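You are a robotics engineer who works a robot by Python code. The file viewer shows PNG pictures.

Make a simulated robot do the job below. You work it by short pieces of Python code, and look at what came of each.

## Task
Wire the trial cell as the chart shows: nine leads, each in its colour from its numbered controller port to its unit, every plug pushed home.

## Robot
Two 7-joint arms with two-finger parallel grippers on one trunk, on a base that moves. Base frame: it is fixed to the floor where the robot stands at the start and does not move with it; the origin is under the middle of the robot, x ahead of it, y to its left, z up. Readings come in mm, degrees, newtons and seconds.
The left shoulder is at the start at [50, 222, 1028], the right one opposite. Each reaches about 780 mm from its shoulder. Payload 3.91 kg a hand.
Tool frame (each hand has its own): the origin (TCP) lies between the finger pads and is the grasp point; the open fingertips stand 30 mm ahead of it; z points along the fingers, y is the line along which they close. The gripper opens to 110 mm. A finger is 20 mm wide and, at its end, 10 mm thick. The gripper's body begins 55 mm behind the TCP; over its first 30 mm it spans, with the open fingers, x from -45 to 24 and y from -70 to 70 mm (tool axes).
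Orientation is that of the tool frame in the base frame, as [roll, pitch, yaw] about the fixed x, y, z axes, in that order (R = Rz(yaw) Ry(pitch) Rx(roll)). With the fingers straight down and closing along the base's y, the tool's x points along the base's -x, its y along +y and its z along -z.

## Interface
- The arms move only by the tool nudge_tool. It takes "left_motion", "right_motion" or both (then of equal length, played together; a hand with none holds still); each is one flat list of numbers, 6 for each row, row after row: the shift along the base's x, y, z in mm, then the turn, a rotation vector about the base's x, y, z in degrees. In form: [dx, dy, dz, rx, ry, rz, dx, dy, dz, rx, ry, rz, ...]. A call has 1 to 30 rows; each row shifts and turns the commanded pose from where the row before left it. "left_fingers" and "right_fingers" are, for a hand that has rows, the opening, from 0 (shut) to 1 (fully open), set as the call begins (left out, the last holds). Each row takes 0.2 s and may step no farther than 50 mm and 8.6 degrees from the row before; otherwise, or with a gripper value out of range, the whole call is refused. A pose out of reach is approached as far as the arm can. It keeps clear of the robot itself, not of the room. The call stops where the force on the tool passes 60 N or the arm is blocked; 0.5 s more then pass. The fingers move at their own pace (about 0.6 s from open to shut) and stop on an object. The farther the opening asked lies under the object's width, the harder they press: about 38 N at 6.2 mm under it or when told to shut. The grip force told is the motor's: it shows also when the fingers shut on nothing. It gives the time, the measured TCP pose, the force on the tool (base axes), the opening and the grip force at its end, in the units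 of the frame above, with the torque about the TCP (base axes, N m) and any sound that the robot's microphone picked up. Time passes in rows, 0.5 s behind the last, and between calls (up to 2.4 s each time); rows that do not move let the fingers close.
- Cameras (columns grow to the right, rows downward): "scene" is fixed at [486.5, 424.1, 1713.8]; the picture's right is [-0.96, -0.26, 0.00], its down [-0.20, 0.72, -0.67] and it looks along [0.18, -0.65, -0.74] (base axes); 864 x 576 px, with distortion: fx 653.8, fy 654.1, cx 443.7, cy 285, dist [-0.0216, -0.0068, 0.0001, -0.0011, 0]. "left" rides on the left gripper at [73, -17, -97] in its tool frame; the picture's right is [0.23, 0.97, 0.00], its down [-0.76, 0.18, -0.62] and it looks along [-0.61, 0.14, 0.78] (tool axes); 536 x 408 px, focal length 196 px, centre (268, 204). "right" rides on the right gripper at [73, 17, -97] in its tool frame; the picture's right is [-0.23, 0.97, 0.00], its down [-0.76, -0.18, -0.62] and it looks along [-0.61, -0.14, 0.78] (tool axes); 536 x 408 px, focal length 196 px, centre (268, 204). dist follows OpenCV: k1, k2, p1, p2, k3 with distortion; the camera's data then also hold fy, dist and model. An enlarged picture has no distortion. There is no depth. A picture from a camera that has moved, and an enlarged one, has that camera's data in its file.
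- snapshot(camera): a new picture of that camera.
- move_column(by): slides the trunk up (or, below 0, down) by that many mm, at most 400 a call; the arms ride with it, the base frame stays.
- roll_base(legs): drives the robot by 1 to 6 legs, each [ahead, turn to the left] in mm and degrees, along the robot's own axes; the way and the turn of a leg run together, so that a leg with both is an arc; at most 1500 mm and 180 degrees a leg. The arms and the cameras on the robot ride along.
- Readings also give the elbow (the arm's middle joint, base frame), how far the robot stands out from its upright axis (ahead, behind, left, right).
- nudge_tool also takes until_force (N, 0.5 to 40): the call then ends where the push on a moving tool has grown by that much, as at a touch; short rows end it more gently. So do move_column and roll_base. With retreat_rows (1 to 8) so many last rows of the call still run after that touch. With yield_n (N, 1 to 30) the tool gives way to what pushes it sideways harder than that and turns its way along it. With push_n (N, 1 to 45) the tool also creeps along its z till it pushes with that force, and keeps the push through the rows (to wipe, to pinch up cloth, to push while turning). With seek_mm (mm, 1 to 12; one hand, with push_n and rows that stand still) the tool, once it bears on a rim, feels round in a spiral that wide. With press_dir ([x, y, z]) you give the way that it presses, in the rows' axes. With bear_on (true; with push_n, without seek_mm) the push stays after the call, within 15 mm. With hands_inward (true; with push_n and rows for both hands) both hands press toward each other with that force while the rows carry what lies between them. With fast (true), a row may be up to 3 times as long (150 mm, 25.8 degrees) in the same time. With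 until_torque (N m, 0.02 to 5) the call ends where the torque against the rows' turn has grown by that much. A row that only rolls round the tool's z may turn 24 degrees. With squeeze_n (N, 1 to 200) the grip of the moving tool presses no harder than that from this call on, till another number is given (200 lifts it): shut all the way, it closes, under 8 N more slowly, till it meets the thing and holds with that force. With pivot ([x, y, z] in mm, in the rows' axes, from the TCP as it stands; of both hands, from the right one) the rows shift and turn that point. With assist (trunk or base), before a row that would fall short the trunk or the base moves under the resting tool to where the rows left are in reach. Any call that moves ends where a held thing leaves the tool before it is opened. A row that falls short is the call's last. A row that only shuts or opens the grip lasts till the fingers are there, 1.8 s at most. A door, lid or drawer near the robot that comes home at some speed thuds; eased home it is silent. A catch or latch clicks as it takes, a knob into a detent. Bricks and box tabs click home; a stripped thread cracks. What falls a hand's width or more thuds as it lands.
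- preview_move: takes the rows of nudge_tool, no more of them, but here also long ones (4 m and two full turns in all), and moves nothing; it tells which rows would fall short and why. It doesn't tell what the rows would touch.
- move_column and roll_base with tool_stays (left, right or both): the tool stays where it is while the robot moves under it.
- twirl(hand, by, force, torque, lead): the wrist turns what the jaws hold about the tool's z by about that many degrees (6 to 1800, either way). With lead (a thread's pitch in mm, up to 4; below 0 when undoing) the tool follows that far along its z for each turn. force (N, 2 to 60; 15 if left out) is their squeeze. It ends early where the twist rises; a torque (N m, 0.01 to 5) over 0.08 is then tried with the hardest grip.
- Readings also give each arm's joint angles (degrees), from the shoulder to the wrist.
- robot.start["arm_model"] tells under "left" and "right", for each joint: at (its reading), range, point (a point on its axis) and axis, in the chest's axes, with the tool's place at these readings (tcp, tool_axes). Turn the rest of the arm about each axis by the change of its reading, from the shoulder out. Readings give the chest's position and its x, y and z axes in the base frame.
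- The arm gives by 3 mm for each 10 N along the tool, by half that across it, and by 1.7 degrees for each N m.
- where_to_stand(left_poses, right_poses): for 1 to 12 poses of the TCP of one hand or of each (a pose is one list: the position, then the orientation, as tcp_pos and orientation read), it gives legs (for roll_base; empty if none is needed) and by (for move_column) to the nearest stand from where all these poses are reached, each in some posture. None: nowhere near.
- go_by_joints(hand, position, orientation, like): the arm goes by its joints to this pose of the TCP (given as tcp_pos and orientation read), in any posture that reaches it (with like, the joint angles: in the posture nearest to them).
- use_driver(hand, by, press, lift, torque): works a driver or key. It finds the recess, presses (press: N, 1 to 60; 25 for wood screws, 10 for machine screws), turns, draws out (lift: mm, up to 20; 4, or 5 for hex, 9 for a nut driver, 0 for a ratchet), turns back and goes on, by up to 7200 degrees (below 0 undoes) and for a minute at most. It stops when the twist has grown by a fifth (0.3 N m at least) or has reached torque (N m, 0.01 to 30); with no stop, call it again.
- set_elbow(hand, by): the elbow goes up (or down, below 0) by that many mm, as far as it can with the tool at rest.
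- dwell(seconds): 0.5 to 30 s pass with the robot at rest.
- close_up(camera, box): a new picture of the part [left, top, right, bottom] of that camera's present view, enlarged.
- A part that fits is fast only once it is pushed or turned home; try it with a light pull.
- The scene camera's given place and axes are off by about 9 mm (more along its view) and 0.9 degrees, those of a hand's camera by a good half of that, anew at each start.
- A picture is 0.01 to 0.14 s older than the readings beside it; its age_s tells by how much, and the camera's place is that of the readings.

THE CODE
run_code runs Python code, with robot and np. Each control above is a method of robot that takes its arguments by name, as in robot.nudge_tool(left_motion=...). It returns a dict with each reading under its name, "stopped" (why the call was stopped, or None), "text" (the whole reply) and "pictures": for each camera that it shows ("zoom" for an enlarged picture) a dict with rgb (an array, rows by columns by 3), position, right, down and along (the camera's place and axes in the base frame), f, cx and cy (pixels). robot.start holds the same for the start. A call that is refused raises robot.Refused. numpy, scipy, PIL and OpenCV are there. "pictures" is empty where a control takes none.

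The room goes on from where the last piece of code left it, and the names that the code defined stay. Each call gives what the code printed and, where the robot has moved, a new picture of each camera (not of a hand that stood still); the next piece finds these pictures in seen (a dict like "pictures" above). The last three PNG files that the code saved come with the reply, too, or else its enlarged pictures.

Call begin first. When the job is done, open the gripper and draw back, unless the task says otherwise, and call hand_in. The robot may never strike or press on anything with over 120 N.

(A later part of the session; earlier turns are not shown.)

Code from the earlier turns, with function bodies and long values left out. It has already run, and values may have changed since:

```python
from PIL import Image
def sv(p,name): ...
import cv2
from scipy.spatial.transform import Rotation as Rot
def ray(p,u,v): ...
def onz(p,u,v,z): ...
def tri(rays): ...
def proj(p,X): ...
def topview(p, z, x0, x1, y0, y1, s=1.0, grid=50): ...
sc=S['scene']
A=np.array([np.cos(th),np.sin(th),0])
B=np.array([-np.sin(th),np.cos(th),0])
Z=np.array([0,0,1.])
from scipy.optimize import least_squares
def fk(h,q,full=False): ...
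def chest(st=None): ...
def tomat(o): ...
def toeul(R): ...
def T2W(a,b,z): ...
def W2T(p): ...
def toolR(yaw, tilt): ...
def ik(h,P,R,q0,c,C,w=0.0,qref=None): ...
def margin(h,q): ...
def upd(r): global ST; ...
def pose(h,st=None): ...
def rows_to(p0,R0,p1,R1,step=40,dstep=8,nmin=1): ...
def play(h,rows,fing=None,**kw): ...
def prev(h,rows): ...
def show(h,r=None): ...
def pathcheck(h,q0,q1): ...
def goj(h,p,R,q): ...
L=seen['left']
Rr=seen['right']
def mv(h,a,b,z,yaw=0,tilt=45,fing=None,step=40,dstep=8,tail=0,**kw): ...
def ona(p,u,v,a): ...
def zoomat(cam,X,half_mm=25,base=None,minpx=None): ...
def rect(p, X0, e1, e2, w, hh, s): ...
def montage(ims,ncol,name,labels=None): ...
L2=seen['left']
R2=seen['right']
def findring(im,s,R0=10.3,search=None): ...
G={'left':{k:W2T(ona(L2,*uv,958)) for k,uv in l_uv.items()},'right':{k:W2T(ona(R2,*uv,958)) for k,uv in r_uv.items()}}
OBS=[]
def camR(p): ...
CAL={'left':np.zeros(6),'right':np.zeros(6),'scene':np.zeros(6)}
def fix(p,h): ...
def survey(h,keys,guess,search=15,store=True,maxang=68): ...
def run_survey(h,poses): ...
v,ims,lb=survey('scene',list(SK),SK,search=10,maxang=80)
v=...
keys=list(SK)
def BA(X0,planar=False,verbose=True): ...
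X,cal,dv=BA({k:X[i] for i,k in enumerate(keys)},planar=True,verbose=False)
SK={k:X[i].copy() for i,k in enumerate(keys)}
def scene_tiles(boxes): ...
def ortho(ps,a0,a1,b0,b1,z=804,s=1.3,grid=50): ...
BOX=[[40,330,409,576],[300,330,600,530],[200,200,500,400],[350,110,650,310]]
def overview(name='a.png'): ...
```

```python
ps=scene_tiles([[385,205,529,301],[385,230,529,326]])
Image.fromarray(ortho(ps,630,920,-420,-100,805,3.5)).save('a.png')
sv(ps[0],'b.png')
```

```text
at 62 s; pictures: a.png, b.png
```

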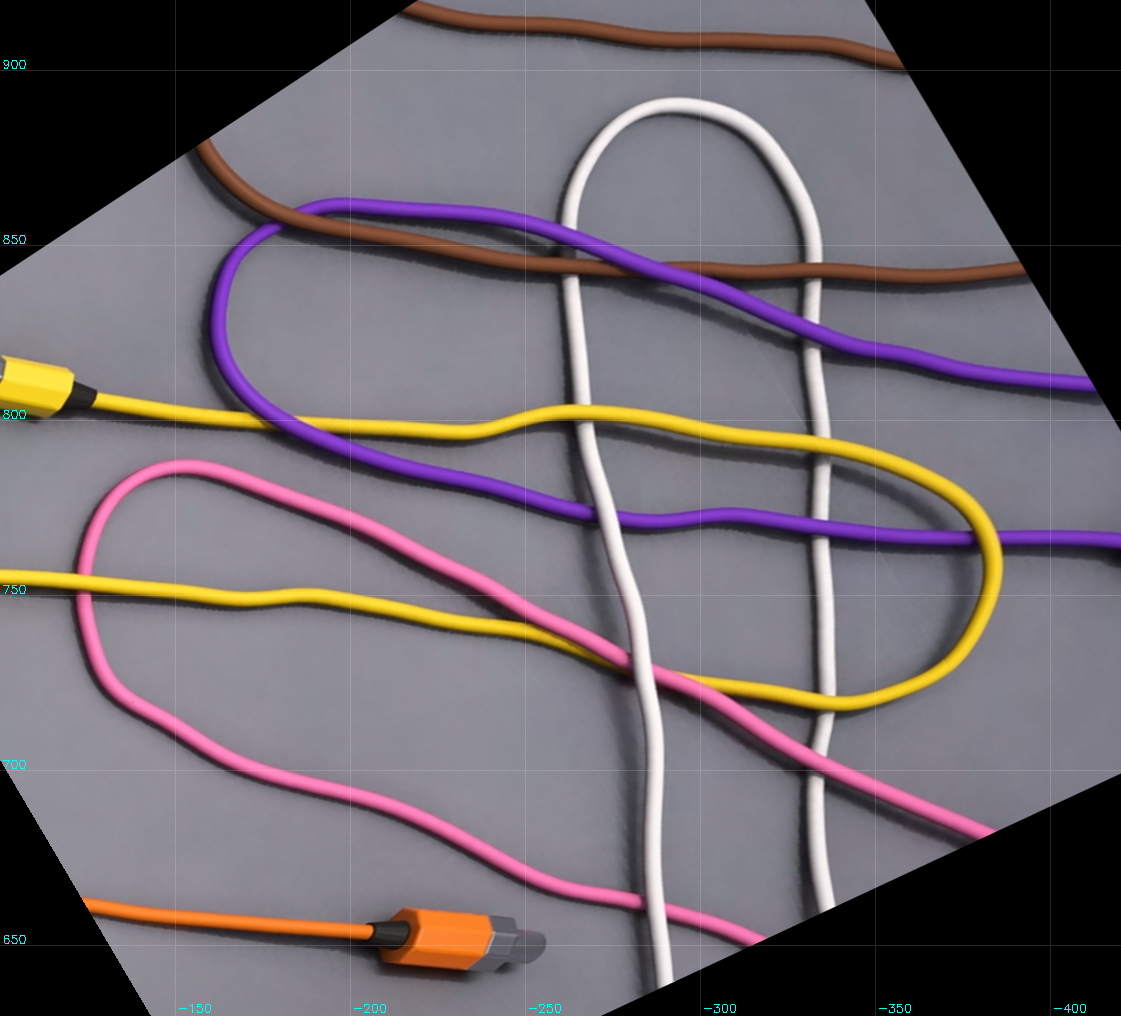

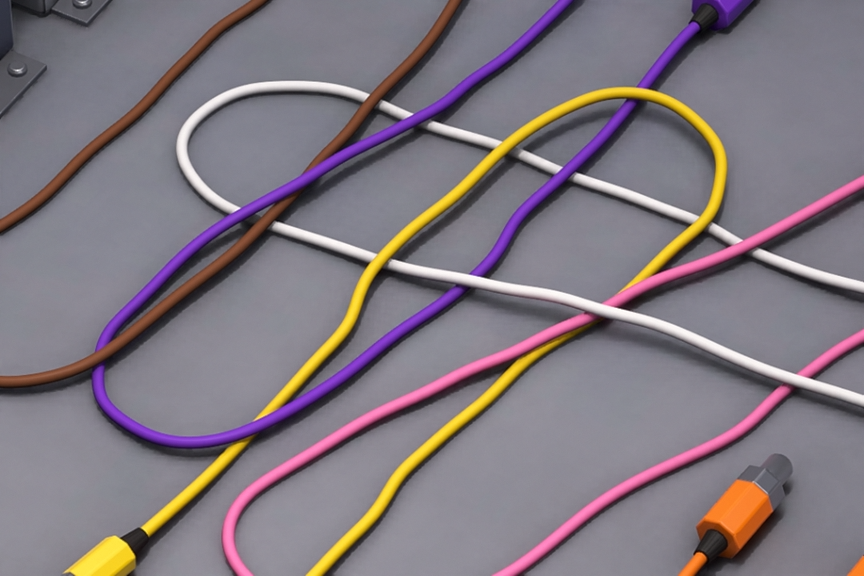

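```python
def BA2(X0,sp=0.8,sr=0.25):
    nv=len(OBS);hs=['left','right','scene']
    I=[];K=[];D=[]
    for i,v in enumerate(OBS):
        for k,o in v['obs'].items(): I.append(i);K.append(keys.index(k));D.append(o[0])
    I=np.array(I);K=np.array(K);D=np.array(D);Hh=np.array([hs.index(v['h']) for v in OBS])
    RV=np.array([v['R'] for v in OBS]);PV=np.array([v['pos'] for v in OBS])
    def unpack(x):
        X=np.c_[x[18]+x[19]*x[:18]/1000,x[:18],np.full(18,x[20])]
        return X,x[21:39].reshape(3,6),x[39:42],x[42:].reshape(nv,6)
    def f(x,det=False):
        X,cal,fs,dv=unpack(x);Xw=X[:,:1]*A+X[:,1:2]*B+X[:,2:]*Z
        Rn=Rot.from_rotvec(dv[:,3:],degrees=True).as_matrix()@RV@Rot.from_rotvec(cal[Hh,3:],degrees=True).as_matrix()
        pos=PV+np.einsum('nij,nj->ni',RV,cal[Hh,:3])+dv[:,:3]
        d=np.einsum('nji,nj->ni',Rn[I],Xw[K]-pos[I])
        Dd=D.copy();Dd[:,2]*=(1+fs[Hh[I]]/100);Dd/=np.linalg.norm(Dd,axis=1)[:,None]
        e=np.cross(Dd,d)
        if det: return np.linalg.norm(e,axis=1)
        return np.r_[e.ravel()/0.15,(dv[:,:3]/sp).ravel(),(dv[:,3:]/sr).ravel(),(cal[:,:3]/5).ravel(),(cal[:,3:]/0.6).ravel(),fs/FS,(np.diff(X[4:13,1])+40)/0.05]
    x0=np.r_[[X0[k][1] for k in keys],965,0,845,np.zeros(21+nv*6)]
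    s=least_squares(f,x0,loss='soft_l1',f_scale=3,x_scale='jac',max_nfev=300)
    X,cal,fs,dv=unpack(s.x);e=f(s.x,True)
    cov=np.linalg.inv(s.jac.T@s.jac)
    with np.printoptions(precision=2):
        print(s.status,s.cost,s.x[18:21],X[:,1]);print(cal,fs);print('sd',np.sqrt(np.diag(cov))[18:42]);print('dv',dv.std(0),'e',np.median(e),e.max())
    return X,cal,fs,dv
FS=2.0;_=BA2(SK)
FS=0.001;X,cal,fs,dv=BA2(SK)
for i,h in enumerate(['left','right','scene']): CAL[h]=cal[i].copy()
SK={k:X[i].copy() for i,k in enumerate(keys)}
scf=fix(sc,'scene')
print('chartBL',[ (W2T(x),np.array(e)) for x,e in [tri([ray(scf,215.5,317.5),ray(fix(L,'left'),346,17),ray(fix(L2,'left'),301,23)])]])
print('chartBR',[ (W2T(x),np.array(e)) for x,e in [tri([ray(scf,388,153),ray(fix(Rr,'right'),208,27),ray(fix(R2,'right'),292,31)])]])
r=mv('left',835,262,860,25,45,fing=0.4,tail=3);show('left')
z=zoomat('left',T2W(868,241,807),40);sv(z,'a.png')
```

```text
3 16.579945001133233 [965.86  10.88 846.77] [ 359.33  264.3   214.25  124.18   49.16    9.15  -30.86  -70.86 -110.84 -150.83 -190.83 -230.83 -270.83 -343.82 -393.8  -443.8  -525.74 -575.7 ]
[[-7.22 -2.36  1.85  0.16 -0.28 -0.17]
 [-3.92 -5.7  -8.33  0.39  0.26 -0.05]
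 [ 1.    0.32  0.05 -0.06  0.42  0.08]] [ 0.8  -0.49 -0.05]
sd [0.78 1.88 2.15 0.94 0.95 2.56 0.23 0.14 0.14 0.98 1.07 2.73 0.24 0.14 0.14 4.09 4.28 4.31 0.28 0.28 0.28 0.78 0.8  0.48]
dv [0.32 0.33 0.5  0.05 0.1  0.05] e 0.025510709123972828 0.0761900560510366
2 17.29454459635031 [965.84  10.86 846.77] [ 359.21  264.17  214.13  124.04   49.02    9.01  -31.    -71.   -110.99 -150.98 -190.98 -230.97 -270.97 -343.96 -393.93 -443.93 -525.87 -575.82]
[[-6.78 -2.47  3.37  0.11 -0.37 -0.18]
 [-3.57 -5.62 -9.37  0.42  0.2  -0.05]
 [ 1.07  0.33 -0.34 -0.06  0.42  0.08]] [ 0. -0. -0.]
sd [0.77 1.87 2.15 0.86 0.94 2.11 0.22 0.11 0.14 0.89 1.07 2.15 0.24 0.11 0.14 3.82 3.69 2.19 0.27 0.28 0.28 0.   0.   0.  ]
dv [0.34 0.32 0.51 0.05 0.1  0.05] e 0.02697660445441679 0.0770341460825612
chartBL [(array([987.4, 148.1, 920.7]), array([0.9, 0.5, 1.1]))]
chartBR [(array([1001.3, -367.4,  904.4]), array([6.5, 2.5, 8.7]))]
left T [838.2 264.3 861.6] yaw 25.4 tilt 45.2 roll 0.1 F [-0.4  0.3  0.3] w 43.6 ff 0.0 q [  76.   70.  -88.  114. -144.   70.   82.] elb [ 503.  394. 1037.]
at 65 s; pictures: scene, left, a.png
```

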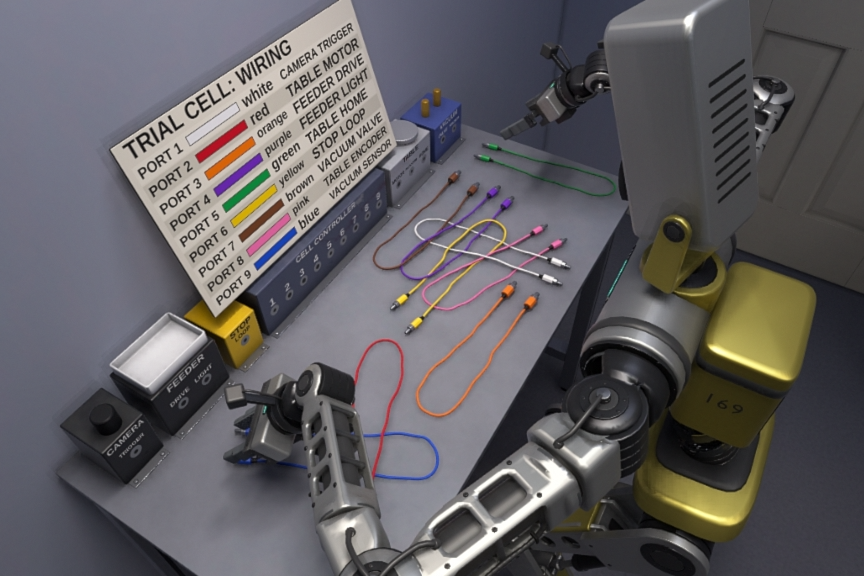

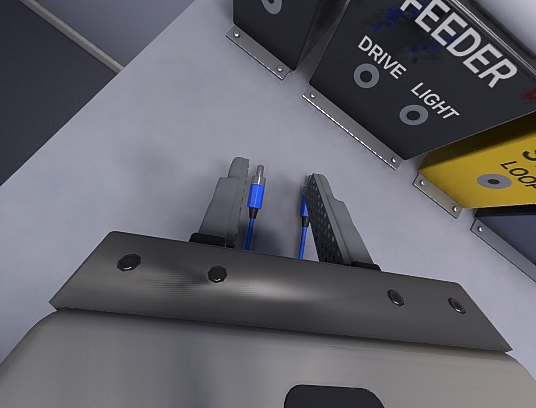

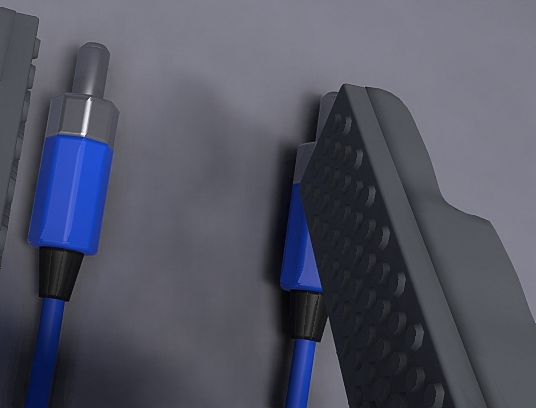

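```python
SKW={k:T2W(*v) for k,v in SK.items()}
th=np.radians(-14.7)-np.arctan(0.01086)
A=np.array([np.cos(th),np.sin(th),0]);B=np.array([-np.sin(th),np.cos(th),0])
SK={k:W2T(v) for k,v in SKW.items()}
print(np.degrees(th),{k:np.round(v,1).tolist() for k,v in SK.items()})
def touch_down(h,maxd=25,f=2.5):
    r=upd(robot.nudge_tool(**{h+'_motion':[0,0,-1,0,0,0]*maxd},until_force=f))
    print('touch:',r['stopped']);show(h)
    r=upd(robot.dwell(seconds=0.6));show(h)
    return r
mv('left',835,262,900,25,45)
mv('left',860,130,880,0,45,fing=0.15)
mv('left',860,130,842,0,45,tail=3);show('left')
r=touch_down('left')
print(r['text'])
```

```text
-15.322207705305376 {'cam': [965.8, 369.7, 846.8], 'fd': [965.8, 274.7, 846.8], 'fl': [965.8, 224.6, 846.8], 'stop': [965.8, 134.5, 846.8], 'p1': [965.8, 59.5, 846.8], 'p2': [965.8, 19.5, 846.8], 'p3': [965.8, -20.5, 846.8], 'p4': [965.8, -60.5, 846.8], 'p5': [965.8, -100.5, 846.8], 'p6': [965.8, -140.5, 846.8], 'p7': [965.8, -180.5, 846.8], 'p8': [965.8, -220.5, 846.8], 'p9': [965.8, -260.5, 846.8], 'tm': [965.8, -333.5, 846.8], 'te': [965.8, -383.5, 846.8], 'th': [965.8, -433.5, 846.8], 'vv': [965.8, -515.4, 846.8], 'vs': [965.8, -565.4, 846.8]}
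left T [858.7 131.1 841.7] yaw -0.1 tilt 45.0 roll 0.1 F [-1.   0.1  0. ] w 16.6 ff 0.1 q [  73.   56.  -89.  113. -146.   62.   72.] elb [ 553.  360. 1021.] 
touch: stopped in row 17 (left hand): the force on the tool changed by as much as was asked; the commanded pose now lies on the row's line, as far along as the tool got
left T [858.1 130.6 828.5] yaw -0.0 tilt 45.0 roll 0.1 F [0.  0.3 0.8] w 16.6 ff 0.3 q [  73.   55.  -91.  113. -148.   61.   73.] elb [ 560.  361. 1016.] 
left T [857.9 131.6 829.6] yaw -0.0 tilt 45.0 roll 0.1 F [-0.5 -0.2  0.3] w 16.6 ff 0.1 q [  73.   55.  -91.  113. -148.   60.   73.] elb [ 555.  363. 1016.] 
clock: 72.5
left_tcp_pos: [862.2, -99.8, 829.6]
left_orientation: [179.9, -45.0, -15.3]
left_force: [-0.5, -0.1, 0.3]
left_mean force: [0.08, 0.11, -0.03]
left_moment: [-0.03, 0.0, -0.01]
left_gripper_width: 16.6
left_finger_force: 0.1
left_joint angles: [72.9, 55.3, -90.7, 112.7, -148.2, 60.5, 73.2]
left_elbow: [631.4, 203.2, 1016.3]
right_tcp_pos: [613.5, -720.0, 959.4]
right_orientation: [-179.7, -45.2, -14.9]
right_force: [0.2, 0.3, 0.8]
right_mean force: [0.1, -0.33, 0.1]
right_moment: [0.01, -0.03, 0.02]
right_gripper_width: 110.0
right_finger_force: 0.0
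right_joint angles: [81.8, 98.6, -78.2, 117.6, -104.9, 50.6, 25.6]
right_elbow: [192.4, -690.1, 1080.5]
trunk travel left (down, up): [-313.0, 169.0]
robot x, y, heading: [299.8, -186.3, -14.5]
stands out: [554.0, 293.0, 517.0, 577.0]
chest position: [298.1, -183.2, 1071.7]
chest axes: [[0.9686, -0.2487, 0.0], [0.2487, 0.9686, 0.0], [0.0, 0.0, 1.0]]
at 72 s; pictures: scene, left
```

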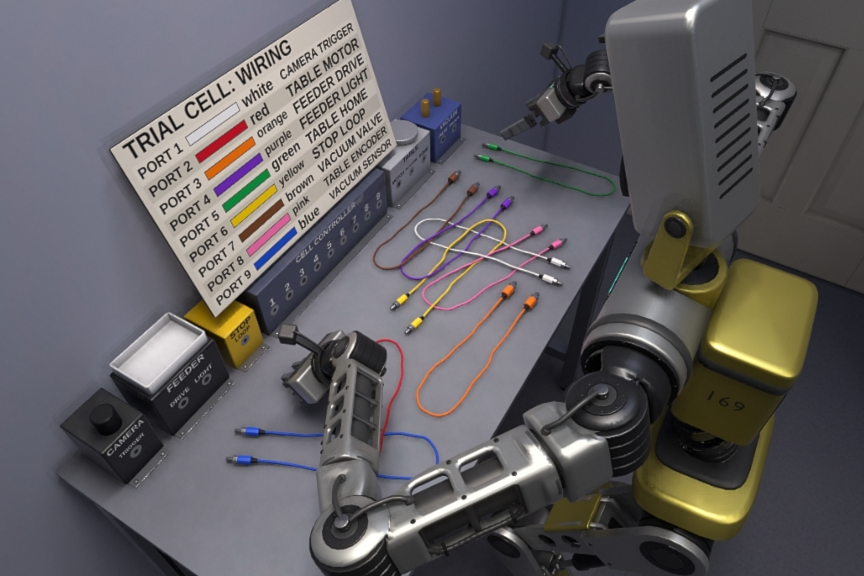

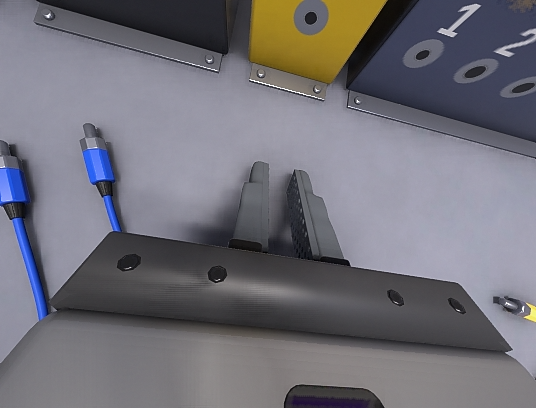

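```python
ZT=801.3
def hview(h,X,half=35,s=6,yaw=0,base=None):
    # top view on the plane z=X[2], up = heading yaw
    base=base or fix(robot.snapshot(camera=h)['pictures'][h],h)
    z=zoomat(h,X,half*1.15,base)
    if z is None: return None,None
    zf=fix(z,h);f=np.cos(np.radians(yaw))*A+np.sin(np.radians(yaw))*B;rgt=np.cross(f,Z)
    return rect(zf,X,rgt,f,half,half,s),zf
def gridim(im,s,step=5):
    H,W=im.shape[:2];ov=im.copy();cy,cx=(H-1)//2,(W-1)//2
    for k in range(-20,21):
        cv2.line(ov,(0,int(cy+k*step*s)),(W,int(cy+k*step*s)),(255,255,255) if k else (0,255,0),1);cv2.line(ov,(int(cx+k*step*s),0),(int(cx+k*step*s),H),(255,255,255) if k else (0,255,0),1)
    return cv2.addWeighted(im,0.75,ov,0.25,0)
mv('left',858,131,880,0,45)
mv('left',815,270,870,25,45,fing=0.8,tail=3);show('left')
i1,_=hview('left',T2W(845,291,ZT+7),35,8,24)
mv('left',660,225,880,110,30,tail=3);show('left')
i2,_=hview('left',T2W(686,270,ZT+8.5),35,8,110)
montage([gridim(i1,8),gridim(i2,8)],2,'a.png')
```

```text
left T [815.  272.1 870.3] yaw 25.2 tilt 44.9 roll 0.1 F [ 0.1 -0.9  0.2] w 87.5 ff 0.1 q [  76.   73.  -87.  120. -144.   72.   82.] elb [ 482.  404. 1043.] 
left T [662.  224.  879.6] yaw 110.0 tilt 30.4 roll -0.1 F [-0.6 -0.1  0.5] w 87.5 ff 0.0 q [ 88.  60. -94. 123. -99. 115. 171.] elb [ 542.  377. 1068.]
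at 79 s; pictures: scene, left, a.png
```

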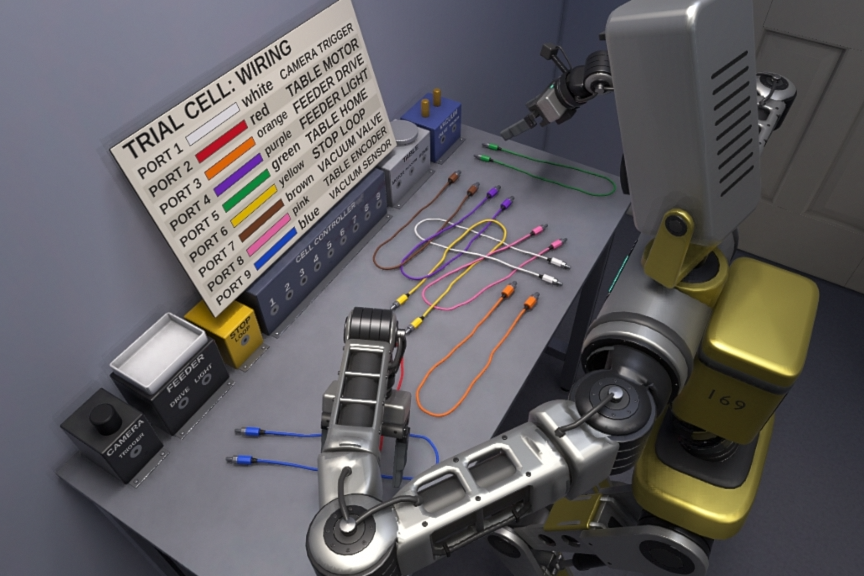

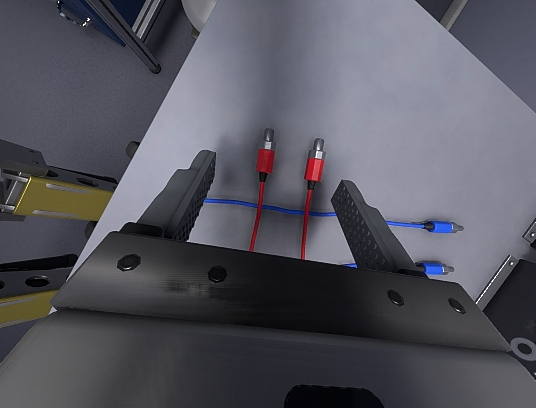

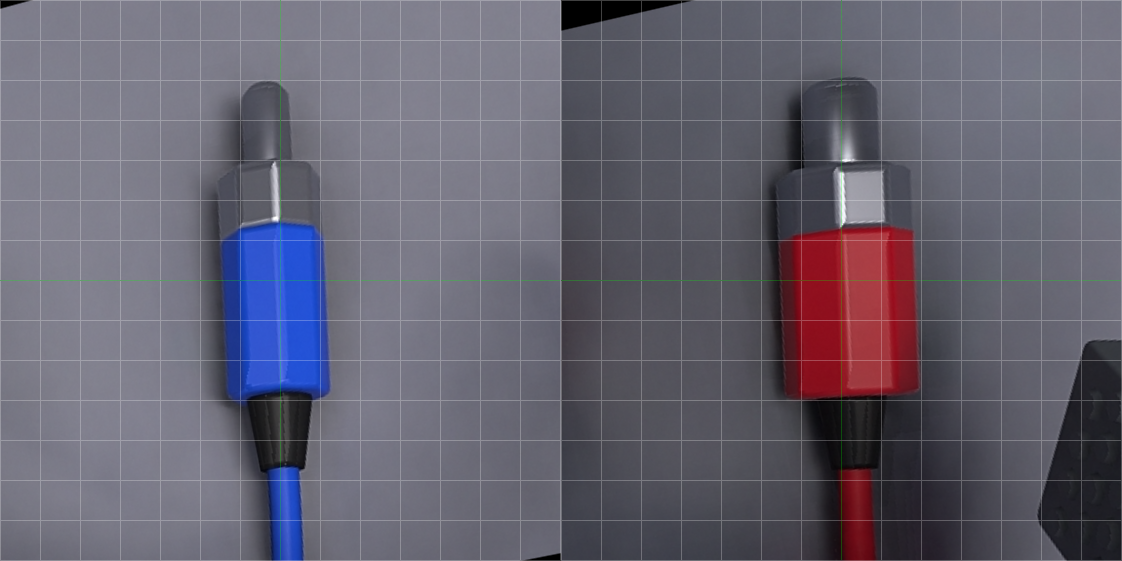

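```python
HUE=dict(red=(356,12),orange=(24,10),yellow=(50,12),green=(140,25),blue=(224,14),purple=(267,14),pink=(328,16),brown=(17,14))
RAD=dict(red=8,orange=8,purple=8,brown=8,white=6,yellow=6,green=6,blue=6,pink=6)
def cmask(im,col):
    hsv=cv2.cvtColor(cv2.GaussianBlur(im,(0,0),1.0),cv2.COLOR_RGB2HSV_FULL).astype(float);H=hsv[...,0]*360/256;Sa=hsv[...,1]/255;V=hsv[...,2]
    if col=='white':
        bg=np.percentile(V[V>0],70)
        return ((V>bg*1.12+4)&(Sa<0.2)).astype(np.uint8)
    h0,dh=HUE[col];m=(np.abs((H-h0+180)%360-180)<dh)&(Sa>(0.27 if col in('pink','brown') else 0.36))&(V>35)
    return m.astype(np.uint8)
def fvec(yaw): return np.cos(np.radians(yaw))*A+np.sin(np.radians(yaw))*B
def disc(r): n=int(r);y,x=np.mgrid[-n:n+1,-n:n+1];return (x*x+y*y<=r*r).astype(np.uint8)
def fitplug(im,s,col,yaw_known=True):
    r=RAD[col];m=cmask(im,col);m=cv2.morphologyEx(m,cv2.MORPH_CLOSE,disc(0.8*s))
    o=cv2.morphologyEx(m,cv2.MORPH_OPEN,disc(3.6*s))
    n,lab,st,ce=cv2.connectedComponentsWithStats(o)
    c0=np.array([(im.shape[1]-1)/2,(im.shape[0]-1)/2])
    c=[i for i in range(1,n) if st[i,4]>110*s*s]
    if not c: return None
    i=min(c,key=lambda i:np.linalg.norm(ce[i]-c0));cen=ce[i]
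    body=(cv2.dilate((lab==i).astype(np.uint8),disc(1.6*s))&m)
    from scipy.ndimage import map_coordinates as mc
    V=im.max(2).astype(float);bodyf=cv2.GaussianBlur(body.astype(np.float32),(0,0),1);mf=m.astype(float)
    def samp(I,cen,ang,l,w):
        f=np.array([-np.sin(ang),-np.cos(ang)]);g=np.array([np.cos(ang),-np.sin(ang)])
        P=cen+s*(np.asarray(l)[:,None,None]*f+np.asarray(w)[None,:,None]*g)
        return mc(I,[P[...,1],P[...,0]],order=1,mode='nearest')
    angs=np.radians(np.arange(-180,180,3.) if not yaw_known else np.arange(-60,60,2.))
    scs=[np.mean(np.clip(80-samp(V,cen,a,np.arange(-18,-12,1.),[-1.5,0,1.5]),0,40))/40+samp(mf,cen,a,np.arange(-26,-21,1.),[-1,0,1]).mean()*0.5+samp(bodyf,cen,a,[-8.5,8.5],[-r+1.5,r-1.5]).mean() for a in angs]
    ang=angs[int(np.argmax(cv2.GaussianBlur(np.array(scs)[None],(0,0),1.5)))]
    for it in range(3):
        l=np.arange(-6,6.1,0.5);w=np.arange(-12,12.01,0.1);P=samp(bodyf,cen,ang,l,w)
        mid=(P*w).sum(1)/(P.sum(1)+1e-6);k,b=np.polyfit(l,mid,1);wid=np.median(P.sum(1))*0.1
        l2=np.arange(-15,15.01,0.1);Q=samp(bodyf,cen,ang,l2,[-r+1.6,r-1.6]).mean(1);lc=(Q*l2).sum()/(Q.sum()+1e-6);ln=Q.sum()*0.1
        f=np.array([-np.sin(ang),-np.cos(ang)]);g=np.array([np.cos(ang),-np.sin(ang)])
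        cen=cen+s*(b*g+lc*f);ang-=np.arctan(k)
    return cen,ang,wid,ln
def drawplug(im,s,cen,ang,r):
    im=im.copy();f=np.array([-np.sin(ang),-np.cos(ang)]);g=np.array([np.cos(ang),-np.sin(ang)]);pr=3 if r==6 else 4.5
    pts=[(-10,-r),(18,-r),(18,-pr),(29,-pr),(29,pr),(18,pr),(18,r),(-10,r)]
    cv2.polylines(im,[np.array([cen+s*(l*f+w*g) for l,w in pts]).round().astype(np.int32)],True,(0,255,0),1)
    return im
def findplug(h,col,a,b,yaw,z=None,half=45,yaw_known=True,s=5):
    z=ZT+RAD[col] if z is None else z
    X=T2W(a,b,z);im,zf=hview(h,X,half,s,yaw)
    if im is None: return None,np.zeros((100,100,3),np.uint8)
    res=fitplug(im,s,col,yaw_known)
    if res is None: return None,im
    cen,ang,wid,ln=res;f=fvec(yaw);rg=np.cross(f,Z)
    P=X+(cen[0]/s-half)*rg+(half-cen[1]/s)*f
    return dict(a=P@A,b=P@B,z=z,yaw=(yaw+np.degrees(ang)+180)%360-180,wid=wid,len=ln,cam=zf),drawplug(im,s,cen,ang,RAD[col])
def pp(d): return None if d is None else {k:round(float(v),1) for k,v in d.items() if k!='cam'}
def goff(t):
    t=np.radians(t);fw=30*np.sin(t)-10*np.cos(t);dn=30*np.cos(t)+10*np.sin(t)
    hh=5.;lo=fw-hh*np.tan(t);hi=fw+min(hh/max(np.tan(t),1e-3),20*np.cos(t))
    return (lo+hi)/2+1.5,dn     # plug body centre ahead of the TCP; lowest corner under the TCP
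def hover(h,a,b,yaw,tilt,up=45,fing=0.3):
    fw,dn=goff(tilt);p=T2W(a,b,ZT+dn+up)-fw*fvec(yaw)
    return mv(h,*W2T(p),yaw,tilt,fing=fing,tail=3)
mv('left',700,240,900,60,35)
hover('left',845,292,27,35);show('left')
d,im=findplug('left','blue',845,292,27);print(pp(d))
d2,im2=findplug('left','blue',867,249,27);print(pp(d2))
d3,im3=findplug('scene','blue',867,249,0,yaw_known=False);print(pp(d3))
montage([im,im2,im3],3,'a.png')
```

```text
left T [833.8 289.1 875.8] yaw 27.3 tilt 35.1 roll 0.1 F [-0.3  0.4 -0.2] w 32.4 ff 0.0 q [ 102.   68. -112.  109. -125.   66.   77.] elb [ 503.  396. 1092.] 
{'a': 841.2, 'b': 288.5, 'z': 807.3, 'yaw': 26.5, 'wid': 13.4, 'len': 21.0}
None
None
at 83 s; pictures: scene, left, a.png
```

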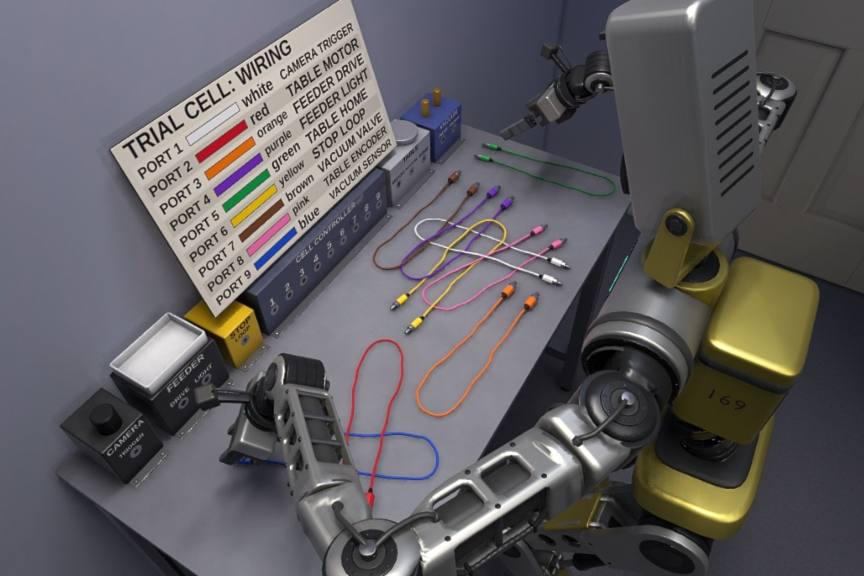

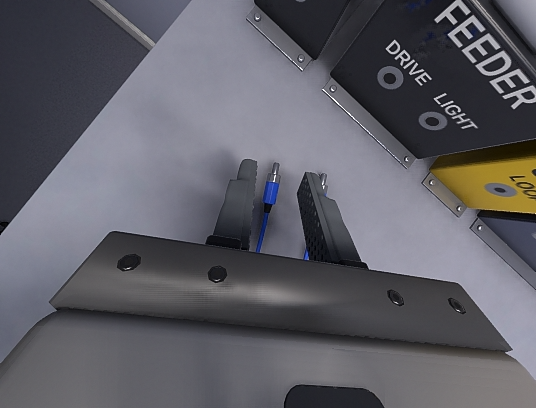

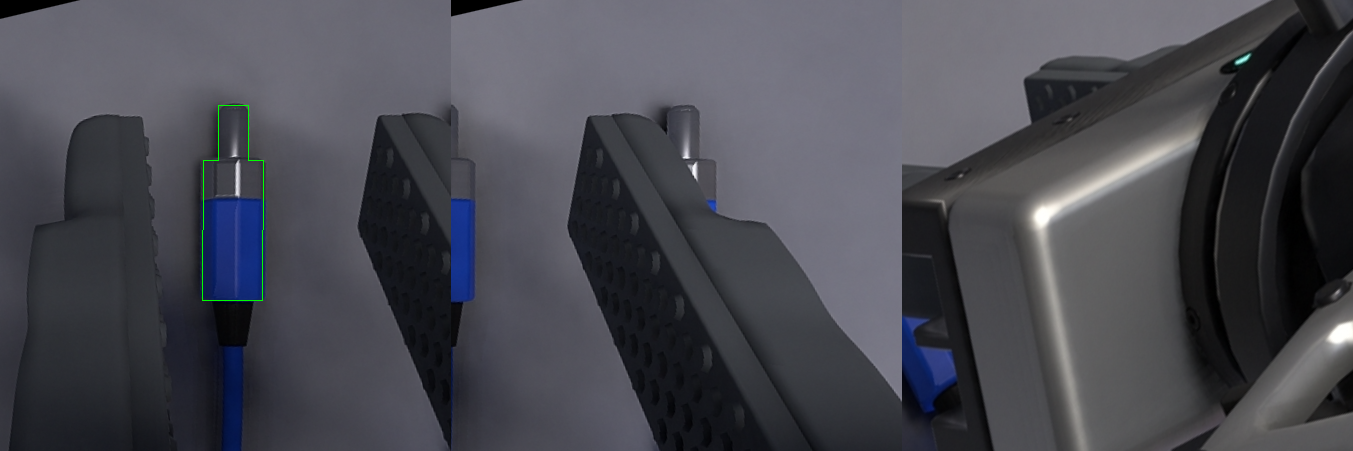

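```python
def _mount(sg):
    M=np.array([[0.2277*sg,-0.7616,-0.6067],[0.9737,0.1786*sg,0.1415*sg],[0,-0.6229,0.7823]]);U,_,Vt=np.linalg.svd(M);return np.array([73,-17.*sg,-97]),U@Vt
MNT={'left':_mount(1),'right':_mount(-1)}
def toolfrom(pf,h):
    # tool pose from a corrected picture of that hand
    Rn=camR(pf);x=CAL[h];Rc=Rn@Rot.from_rotvec(x[3:],degrees=True).as_matrix().T;pc=pf['position']-Rc@x[:3]
    R=Rc@MNT[h][1].T;return pc-R@MNT[h][0],R
def now(h):
    return toolfrom(fix(robot.snapshot(camera=h)['pictures'][h],h),h)
def still(h,n=3,fing=None,**kw): return play(h,[[0]*6]*n,fing,**kw)
def shift(h,d,step=40,fing=None,tail=0,**kw):
    d=np.array(d,float);n=max(1,int(np.ceil(np.linalg.norm(d)/step)))
    return play(h,[list(np.r_[d/n,0,0,0])]*n+[[0]*6]*tail,fing,**kw)
HOLD={}
def grasp(h,col,d,tilt,yaw=None,gap=16,zmax=3.0):
    yaw=d['yaw'] if yaw is None else yaw
    fw,dn=goff(tilt);p0,R0=toolfrom(d['cam'],h);R1=toolR(yaw,tilt)
    p1=T2W(d['a'],d['b'],ZT+dn+22)-fw*fvec(yaw)
    op=(2*RAD[col]+gap)/110
    r=play(h,rows_to(p0,R0,p1,R1,15,5,2)+[[0]*6]*2,op)
    if r['stopped']: return False
    r=upd(robot.nudge_tool(**{h+'_motion':[0,0,-4,0,0,0]*4+[0,0,-1,0,0,0]*12},until_force=2.5))
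    p,R=now(h);zc=p[2]-dn-ZT
    print('touch',bool(r['stopped']),'corner above table %.1f'%zc)
    if not r['stopped'] or zc>zmax:
        show(h);return False
    shift(h,[0,0,0.5])
    r=still(h,5,0.0,squeeze_n=200)
    p2,R2=now(h);w=r[h+'_gripper_width'];show(h)
    HOLD[h]=dict(col=col,tilt=tilt,dz=(p2[2]-p[2])+dn-RAD[col],zt=p[2],zg=p2[2])
    return abs(w-2*RAD[col]+0.5)<3.5
def inhand(h,s=7):
    H=HOLD[h];base=fix(robot.snapshot(camera=h)['pictures'][h],h);p,R=toolfrom(base,h)
    y=R[:,1];yaw=np.degrees(np.arctan2(y@A,-y@B));fw,dn=goff(H['tilt'])
    X=W2T(p+fw*fvec(yaw));d,im=findplug(h,H['col'],X[0],X[1],yaw,z=p[2]-H['dz'],half=35,s=s)
    if d is None: return None,im
    p,R=toolfrom(d['cam'],h);v=T2W(d['a'],d['b'],d['z'])-p;f=fvec(yaw)
    H['fw']=v@f;H['lat']=v@np.cross(Z,f);H['dyaw']=d['yaw']-yaw
    print('in hand: fw %.1f (plan %.1f) lat %.1f dyaw %.1f wid %.1f len %.1f dz %.1f'%(H['fw'],fw,H['lat'],H['dyaw'],d['wid'],d['len'],H['dz']))
    return d,im
ok=grasp('left','blue',d,35);print(ok)
_,im1=inhand('left')
if ok:
    shift('left',[0,0,35],10,tail=3);show('left')
_,im2=inhand('left')
montage([im1,im2],2,'a.png')
```

```text
touch True corner above table -2.5
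left T [829.6 282.5 831. ] yaw 26.3 tilt 35.0 roll 0.1 F [-0.1  1.1 -0.2] w 11.3 ff 37.8 q [  95.   67. -114.  108. -131.   62.   82.] elb [ 513.  393. 1079.] 
True
in hand: fw 5.4 (plan 12.3) lat -8.8 dyaw 43.0 wid 13.5 len 26.7 dz 25.2
left T [830.9 282.2 865.3] yaw 26.3 tilt 35.0 roll 0.0 F [ 0.5  0.8 -0.3] w 11.3 ff 38.4 q [  98.   68. -111.  109. -126.   66.   78.] elb [ 508.  398. 1086.] 
in hand: fw 15.4 (plan 12.3) lat -1.3 dyaw 4.6 wid 10.2 len 15.6 dz 25.2
at 91 s; pictures: scene, left, a.png
```

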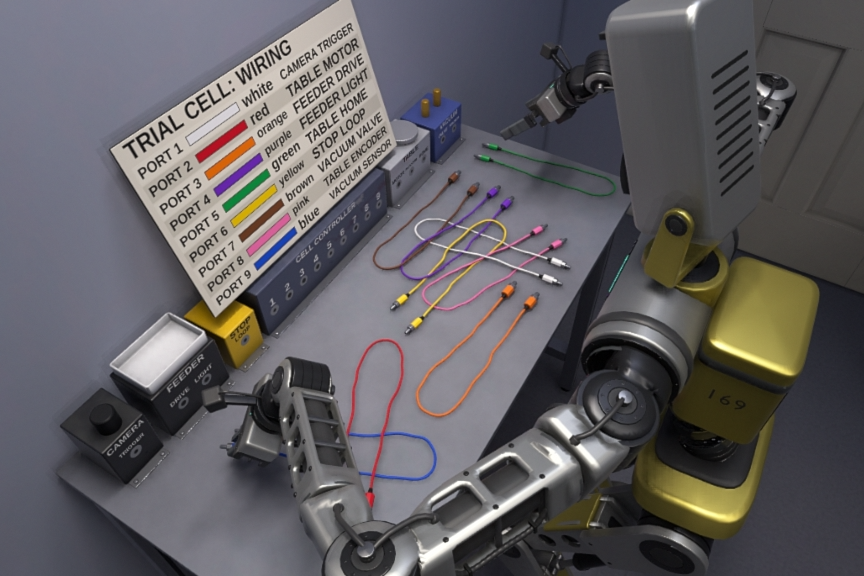

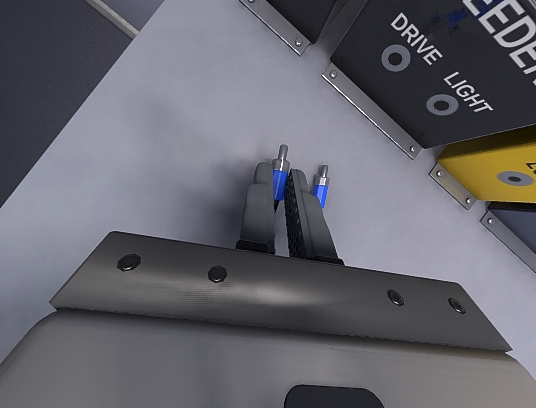

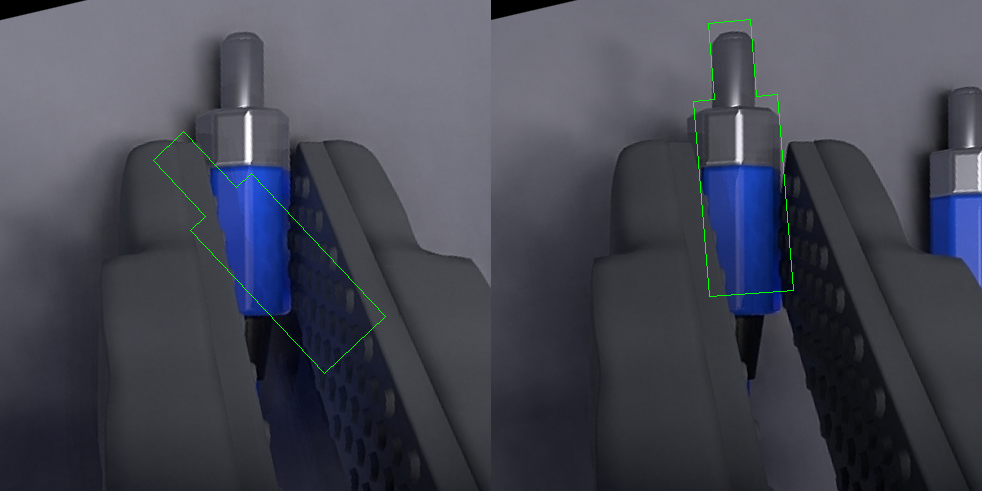

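```python
ims=[]
base=fix(robot.snapshot(camera='left')['pictures']['left'],'left')
X=T2W(965.8,335,821.8)
zf=fix(zoomat('left',X,45,base),'left');ims.append(gridim(rect(zf,X,-B,Z,50,38,7),7))
X=T2W(965.8,85,821.8)
zf=fix(zoomat('scene',X,55),'scene');ims.append(gridim(rect(zf,X,-B,Z,50,38,7),7))
montage(ims,2,'a.png')
```

```text
at 91 s; pictures: a.png
```

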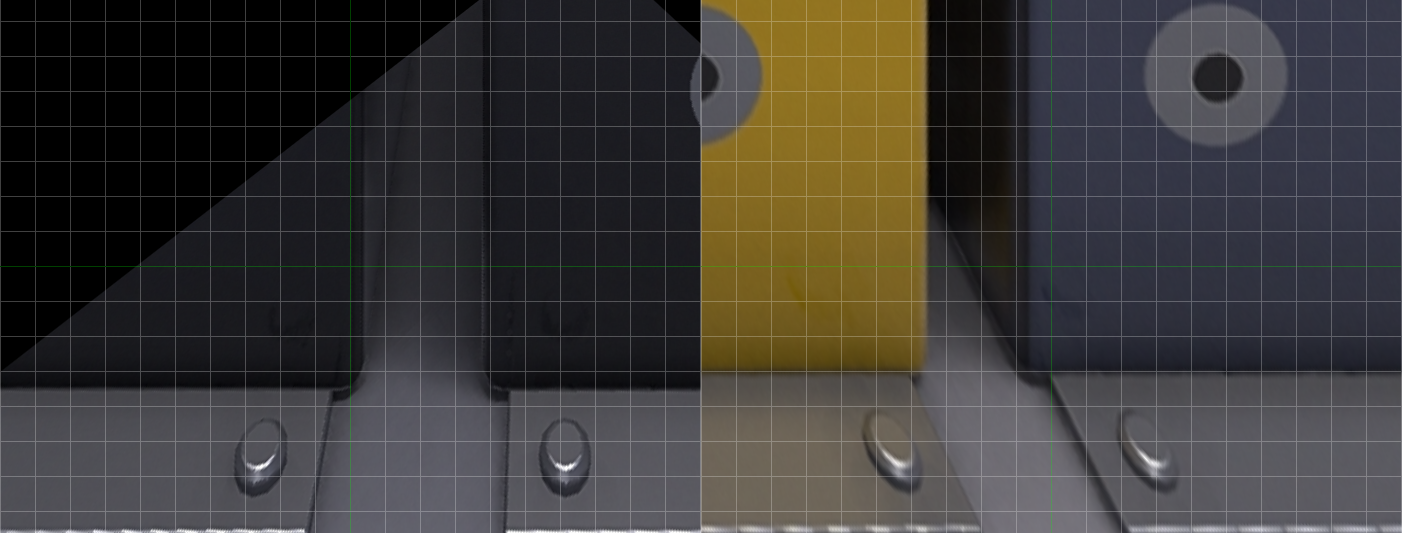

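```python
import inspect
def BA3(X0,zs=845.):
    nv=len(OBS);hs=['left','right','scene']
    I=[];K=[];D=[]
    for i,v in enumerate(OBS):
        for k,o in v['obs'].items(): I.append(i);K.append(keys.index(k));D.append(o[0])
    I=np.array(I);K=np.array(K);D=np.array(D);Hh=np.array([hs.index(v['h']) for v in OBS])
    RV=np.array([v['R'] for v in OBS]);PV=np.array([v['pos'] for v in OBS]);wv=np.where(Hh==2,100.,1.)[:,None]
    def unpack(x):
        X=np.c_[x[18]+x[19]*x[:18]/1000,x[:18],np.full(18,zs)]
        return X,x[20:38].reshape(3,6),x[38:].reshape(nv,6)
    def f(x,det=False):
        X,cal,dv=unpack(x);Xw=X[:,:1]*A+X[:,1:2]*B+X[:,2:]*Z
        Rn=Rot.from_rotvec(dv[:,3:],degrees=True).as_matrix()@RV@Rot.from_rotvec(cal[Hh,3:],degrees=True).as_matrix()
        pos=PV+np.einsum('nij,nj->ni',RV,cal[Hh,:3])+dv[:,:3]
        d=np.einsum('nji,nj->ni',Rn[I],Xw[K]-pos[I]);e=np.cross(D,d)
        if det: return np.linalg.norm(e,axis=1)
        return np.r_[e.ravel()/0.06,(wv*dv[:,:3]/0.5).ravel(),(wv*dv[:,3:]/0.1).ravel(),(cal[:,:3]/7).ravel(),(cal[:,3:]/0.6).ravel(),(np.diff(X[4:13,1])+40)/0.05]
    x0=np.r_[[X0[k][1] for k in keys],965.8,0,CAL['left'],CAL['right'],CAL['scene'],np.zeros(nv*6)]
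    s=least_squares(f,x0,x_scale='jac',max_nfev=200)
    X,cal,dv=unpack(s.x);e=f(s.x,True)
    with np.printoptions(precision=2): print(s.cost,s.x[18:20],X[:,1],cal,dv.std(0),e.max())
    return X,cal
X,cal=BA3(SK);ZT=800.
for i,h in enumerate(['left','right','scene']): CAL[h]=cal[i].copy()
SK={k:X[i].copy() for i,k in enumerate(keys)}
def carry(h,a,b,zup,yaw,step=15,dstep=5,tail=2,**kw):
    # bring the held plug's body centre over (a,b), its underside zup above the table
    H=HOLD[h];fw,dn=goff(H['tilt']);p=T2W(a,b,ZT+dn+zup)-fw*fvec(yaw)
    r=mv(h,*W2T(p),yaw,H['tilt'],step=step,dstep=dstep,tail=tail,**kw);return r
def lay(h,gap=14,up=50):
    H=HOLD[h];fw,dn=goff(H['tilt']);p,R=now(h);hgt=p[2]-dn-ZT
    if hgt>12: shift(h,[0,0,-(hgt-10)],10)
    r=upd(robot.nudge_tool(**{h+'_motion':[0,0,-1.5,0,0,0]*12},until_force=2.5))
    print('laid',bool(r['stopped']),'corner %.1f'%(now(h)[0][2]-dn-ZT))
    shift(h,[0,0,0.7])
    still(h,3,(2*RAD[H['col']]+gap)/110)
    shift(h,[0,0,up],12);HOLD.pop(h)
carry('left',735,385,30,65);show('left')
lay('left')
hover('left',864,246,27,35);show('left')
d,im=findplug('left','blue',864,246,27);print(pp(d))
montage([im],1,'a.png')
```

```text
53.83032330690831 [965.87   0.04] [ 369.95  274.89  224.84  134.75   59.73   19.71  -20.31  -60.31 -100.29 -140.27 -180.27 -220.26 -260.26 -333.22 -383.17 -433.17 -515.1  -565.04] [[-7.34 -2.21  5.13  0.15 -0.36 -0.18]
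 [-3.54 -5.52 -7.6   0.41  0.21 -0.05]
 [ 1.26  1.56  0.86 -0.07  0.48  0.1 ]] [0.45 0.37 0.6  0.04 0.07 0.04] 0.07807373122089205
left T [730.2 373.8 861.5] yaw 65.1 tilt 34.7 roll -0.1 F [-0.   0.5 -1.1] w 11.3 ff 38.3 q [  97.   82. -109.  117. -129.   86.  104.] elb [ 438.  420. 1075.] 
laid True corner 1.5
left T [852.8 239.2 874.8] yaw 27.0 tilt 35.4 roll -0.2 F [ 0.5 -0.8 -0.3] w 33.4 ff 0.0 q [  94.   60. -104.  107. -127.   71.   82.] elb [ 542.  379. 1083.] 
{'a': 862.7, 'b': 246.4, 'z': 806.0, 'yaw': 26.6, 'wid': 13.0, 'len': 21.0}
at 102 s; pictures: scene, left, a.png
```

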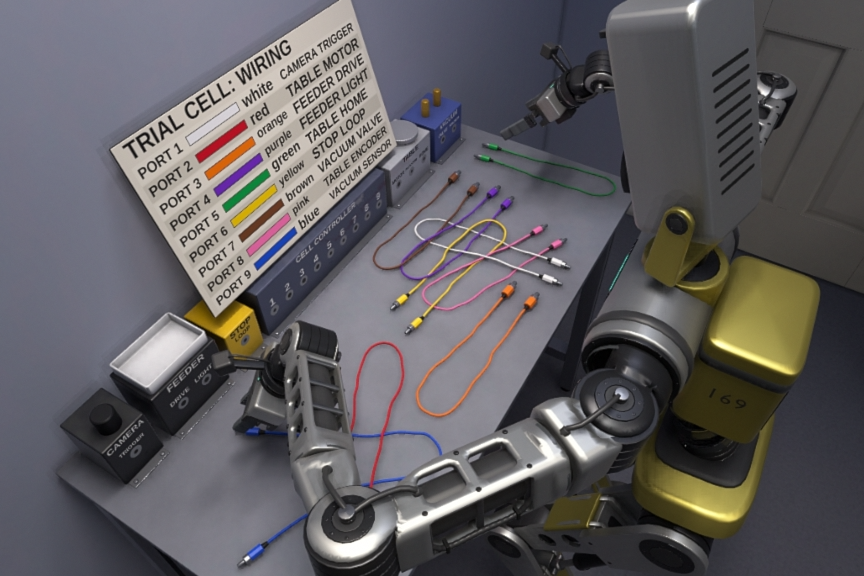

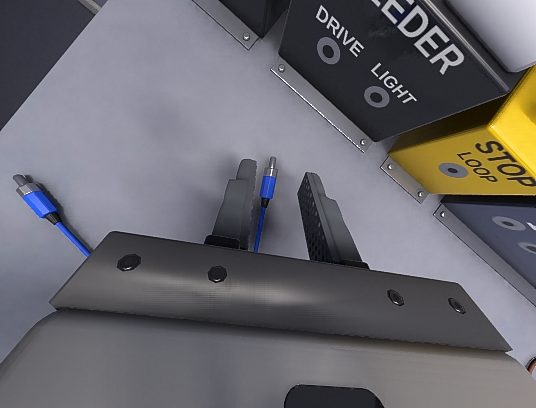

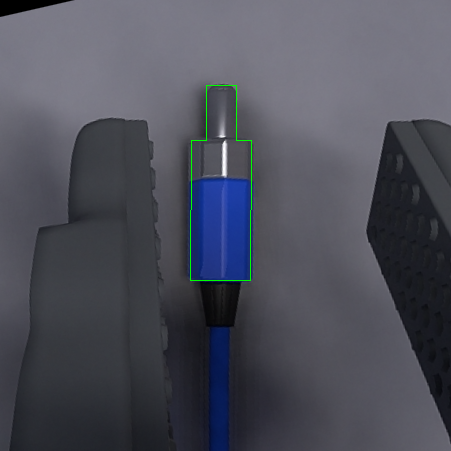

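```python
from scipy.ndimage import map_coordinates as mc
def fitpin(im,s,r,lrange=(22,36),wrange=3):
    # tip place (l ahead, w right of the picture's middle) by the outline of pin and collar front
    g=cv2.GaussianBlur(im.astype(np.float32),(0,0),0.12*s).mean(2)
    gx=np.abs(cv2.Sobel(g,cv2.CV_32F,1,0))/8*s;gy=np.abs(cv2.Sobel(g,cv2.CV_32F,0,1))/8*s
    gx=np.sqrt(np.minimum(gx,60));gy=np.sqrt(np.minimum(gy,60))
    pr=3.0 if r==6 else 4.5;c=(im.shape[0]-1)/2
    Ls=np.arange(lrange[0],lrange[1],0.1);Ws=np.arange(-wrange,wrange,0.1)
    Lg,Wg=np.meshgrid(Ls,Ws,indexing='ij');sc_=np.zeros_like(Lg)
    def S_(I,l,w): return mc(I,[c-(Lg+l)*s,c+(Wg+w)*s],order=1,mode='nearest')
    side=sum(S_(gx,l,w) for l in np.arange(-9.5,-1.4,1) for w in(-pr,pr))/18
    tip=sum(S_(gy,0,w) for w in np.linspace(-0.35*pr,0.35*pr,5))/5
    above=sum(S_(gx,l,w) for l in (1.,2.,3.) for w in(-pr,pr))/6+sum(S_(gy,l,w) for l in (0.8,1.5) for w in (-1,0,1))/6
    sc_=1.5*side+tip-0.5*above
    i=np.unravel_index(np.argmax(sc_),sc_.shape)
    return Lg[i],Wg[i],side[i],tip[i]
def inhand(h,s=8,half=24):
    H=HOLD[h];base=fix(robot.snapshot(camera=h)['pictures'][h],h);p,R=toolfrom(base,h)
    y=R[:,1];yaw=np.degrees(np.arctan2(y@A,-y@B));fw,dn=goff(H['tilt']);f=fvec(yaw)
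    X=p+(fw+17)*f-H['dz']*Z
    im,zf=hview(h,X,half,s,yaw,base)
    l,w,e1,e2=fitpin(im,s,RAD[H['col']],(5,19))
    H['tip']=R.T@(X+l*f+w*np.cross(f,Z)-p);H['fw']=fw+17+l-29.5;H['lat']=-w
    print('in hand: body ahead %.1f (plan %.1f) lat %.1f dz %.1f edges %.1f %.1f'%(H['fw'],fw,-w,H['dz'],e1,e2))
    return drawplug(im,s,np.array([half+w,half-l+29])*s,0,RAD[H['col']])
def grasp(h,col,d,tilt,yaw=None,gap=16,zmax=3.0):
    yaw=d['yaw'] if yaw is None else yaw
    fw,dn=goff(tilt);p0,R0=toolfrom(d['cam'],h);R1=toolR(yaw,tilt)
    p1=T2W(d['a'],d['b'],ZT+dn+22)-fw*fvec(yaw)
    op=(2*RAD[col]+gap)/110
    r=play(h,rows_to(p0,R0,p1,R1,15,5,2)+[[0]*6]*2,op)
    if r['stopped']: return False
    r=upd(robot.nudge_tool(**{h+'_motion':[0,0,-4,0,0,0]*4+[0,0,-1,0,0,0]*12},until_force=2.5))
    st=r['stopped'];r=shift(h,[0,0,0.4],tail=1)
    p,R=now(h);zc=(p[2]+r[h+'_tcp_pos'][2])/2-dn-ZT
    print('touch',bool(st),'corner above table %.1f'%zc)
    if not st or zc>zmax:
        show(h);return False
    r=still(h,5,0.0,squeeze_n=200)
    p2,R2=now(h);w=r[h+'_gripper_width'];show(h)
    zg=(p2[2]+r[h+'_tcp_pos'][2]+2*(zc+dn+ZT))/4
    HOLD[h]=dict(col=col,tilt=tilt,dz=zg-ZT-RAD[col])
    return abs(w-2*RAD[col]+0.7)<2.5
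ok=grasp('left','blue',d,35);print(ok)
if ok:
    shift('left',[0,0,30],10,tail=2)
    im=inhand('left');montage([im],1,'b.png')
    carry('left',783,385,30,60);lay('left')
    mv('left',640,520,1000,0,30);show('left')
    overview()
```

```text
touch True corner above table -0.1
left T [849.3 243.5 829.5] yaw 26.9 tilt 34.8 roll -0.1 F [-0.1  0.2 -0.4] w 11.1 ff 37.8 q [  88.   60. -106.  105. -132.   67.   85.] elb [ 546.  375. 1065.] 
True
in hand: body ahead 12.1 (plan 12.3) lat 1.3 dz 24.1 edges 7.7 7.7
laid True corner -0.0
left T [ 639.7  521.7 1001.1] yaw 0.1 tilt 30.3 roll 0.1 F [ 0.4  0.2 -0.8] w 26.5 ff 0.1 q [103. 109. -80.  91. -84.  84. -18.] elb [ 298.  412. 1058.]
at 120 s; pictures: scene, left, b.png, a.png
```

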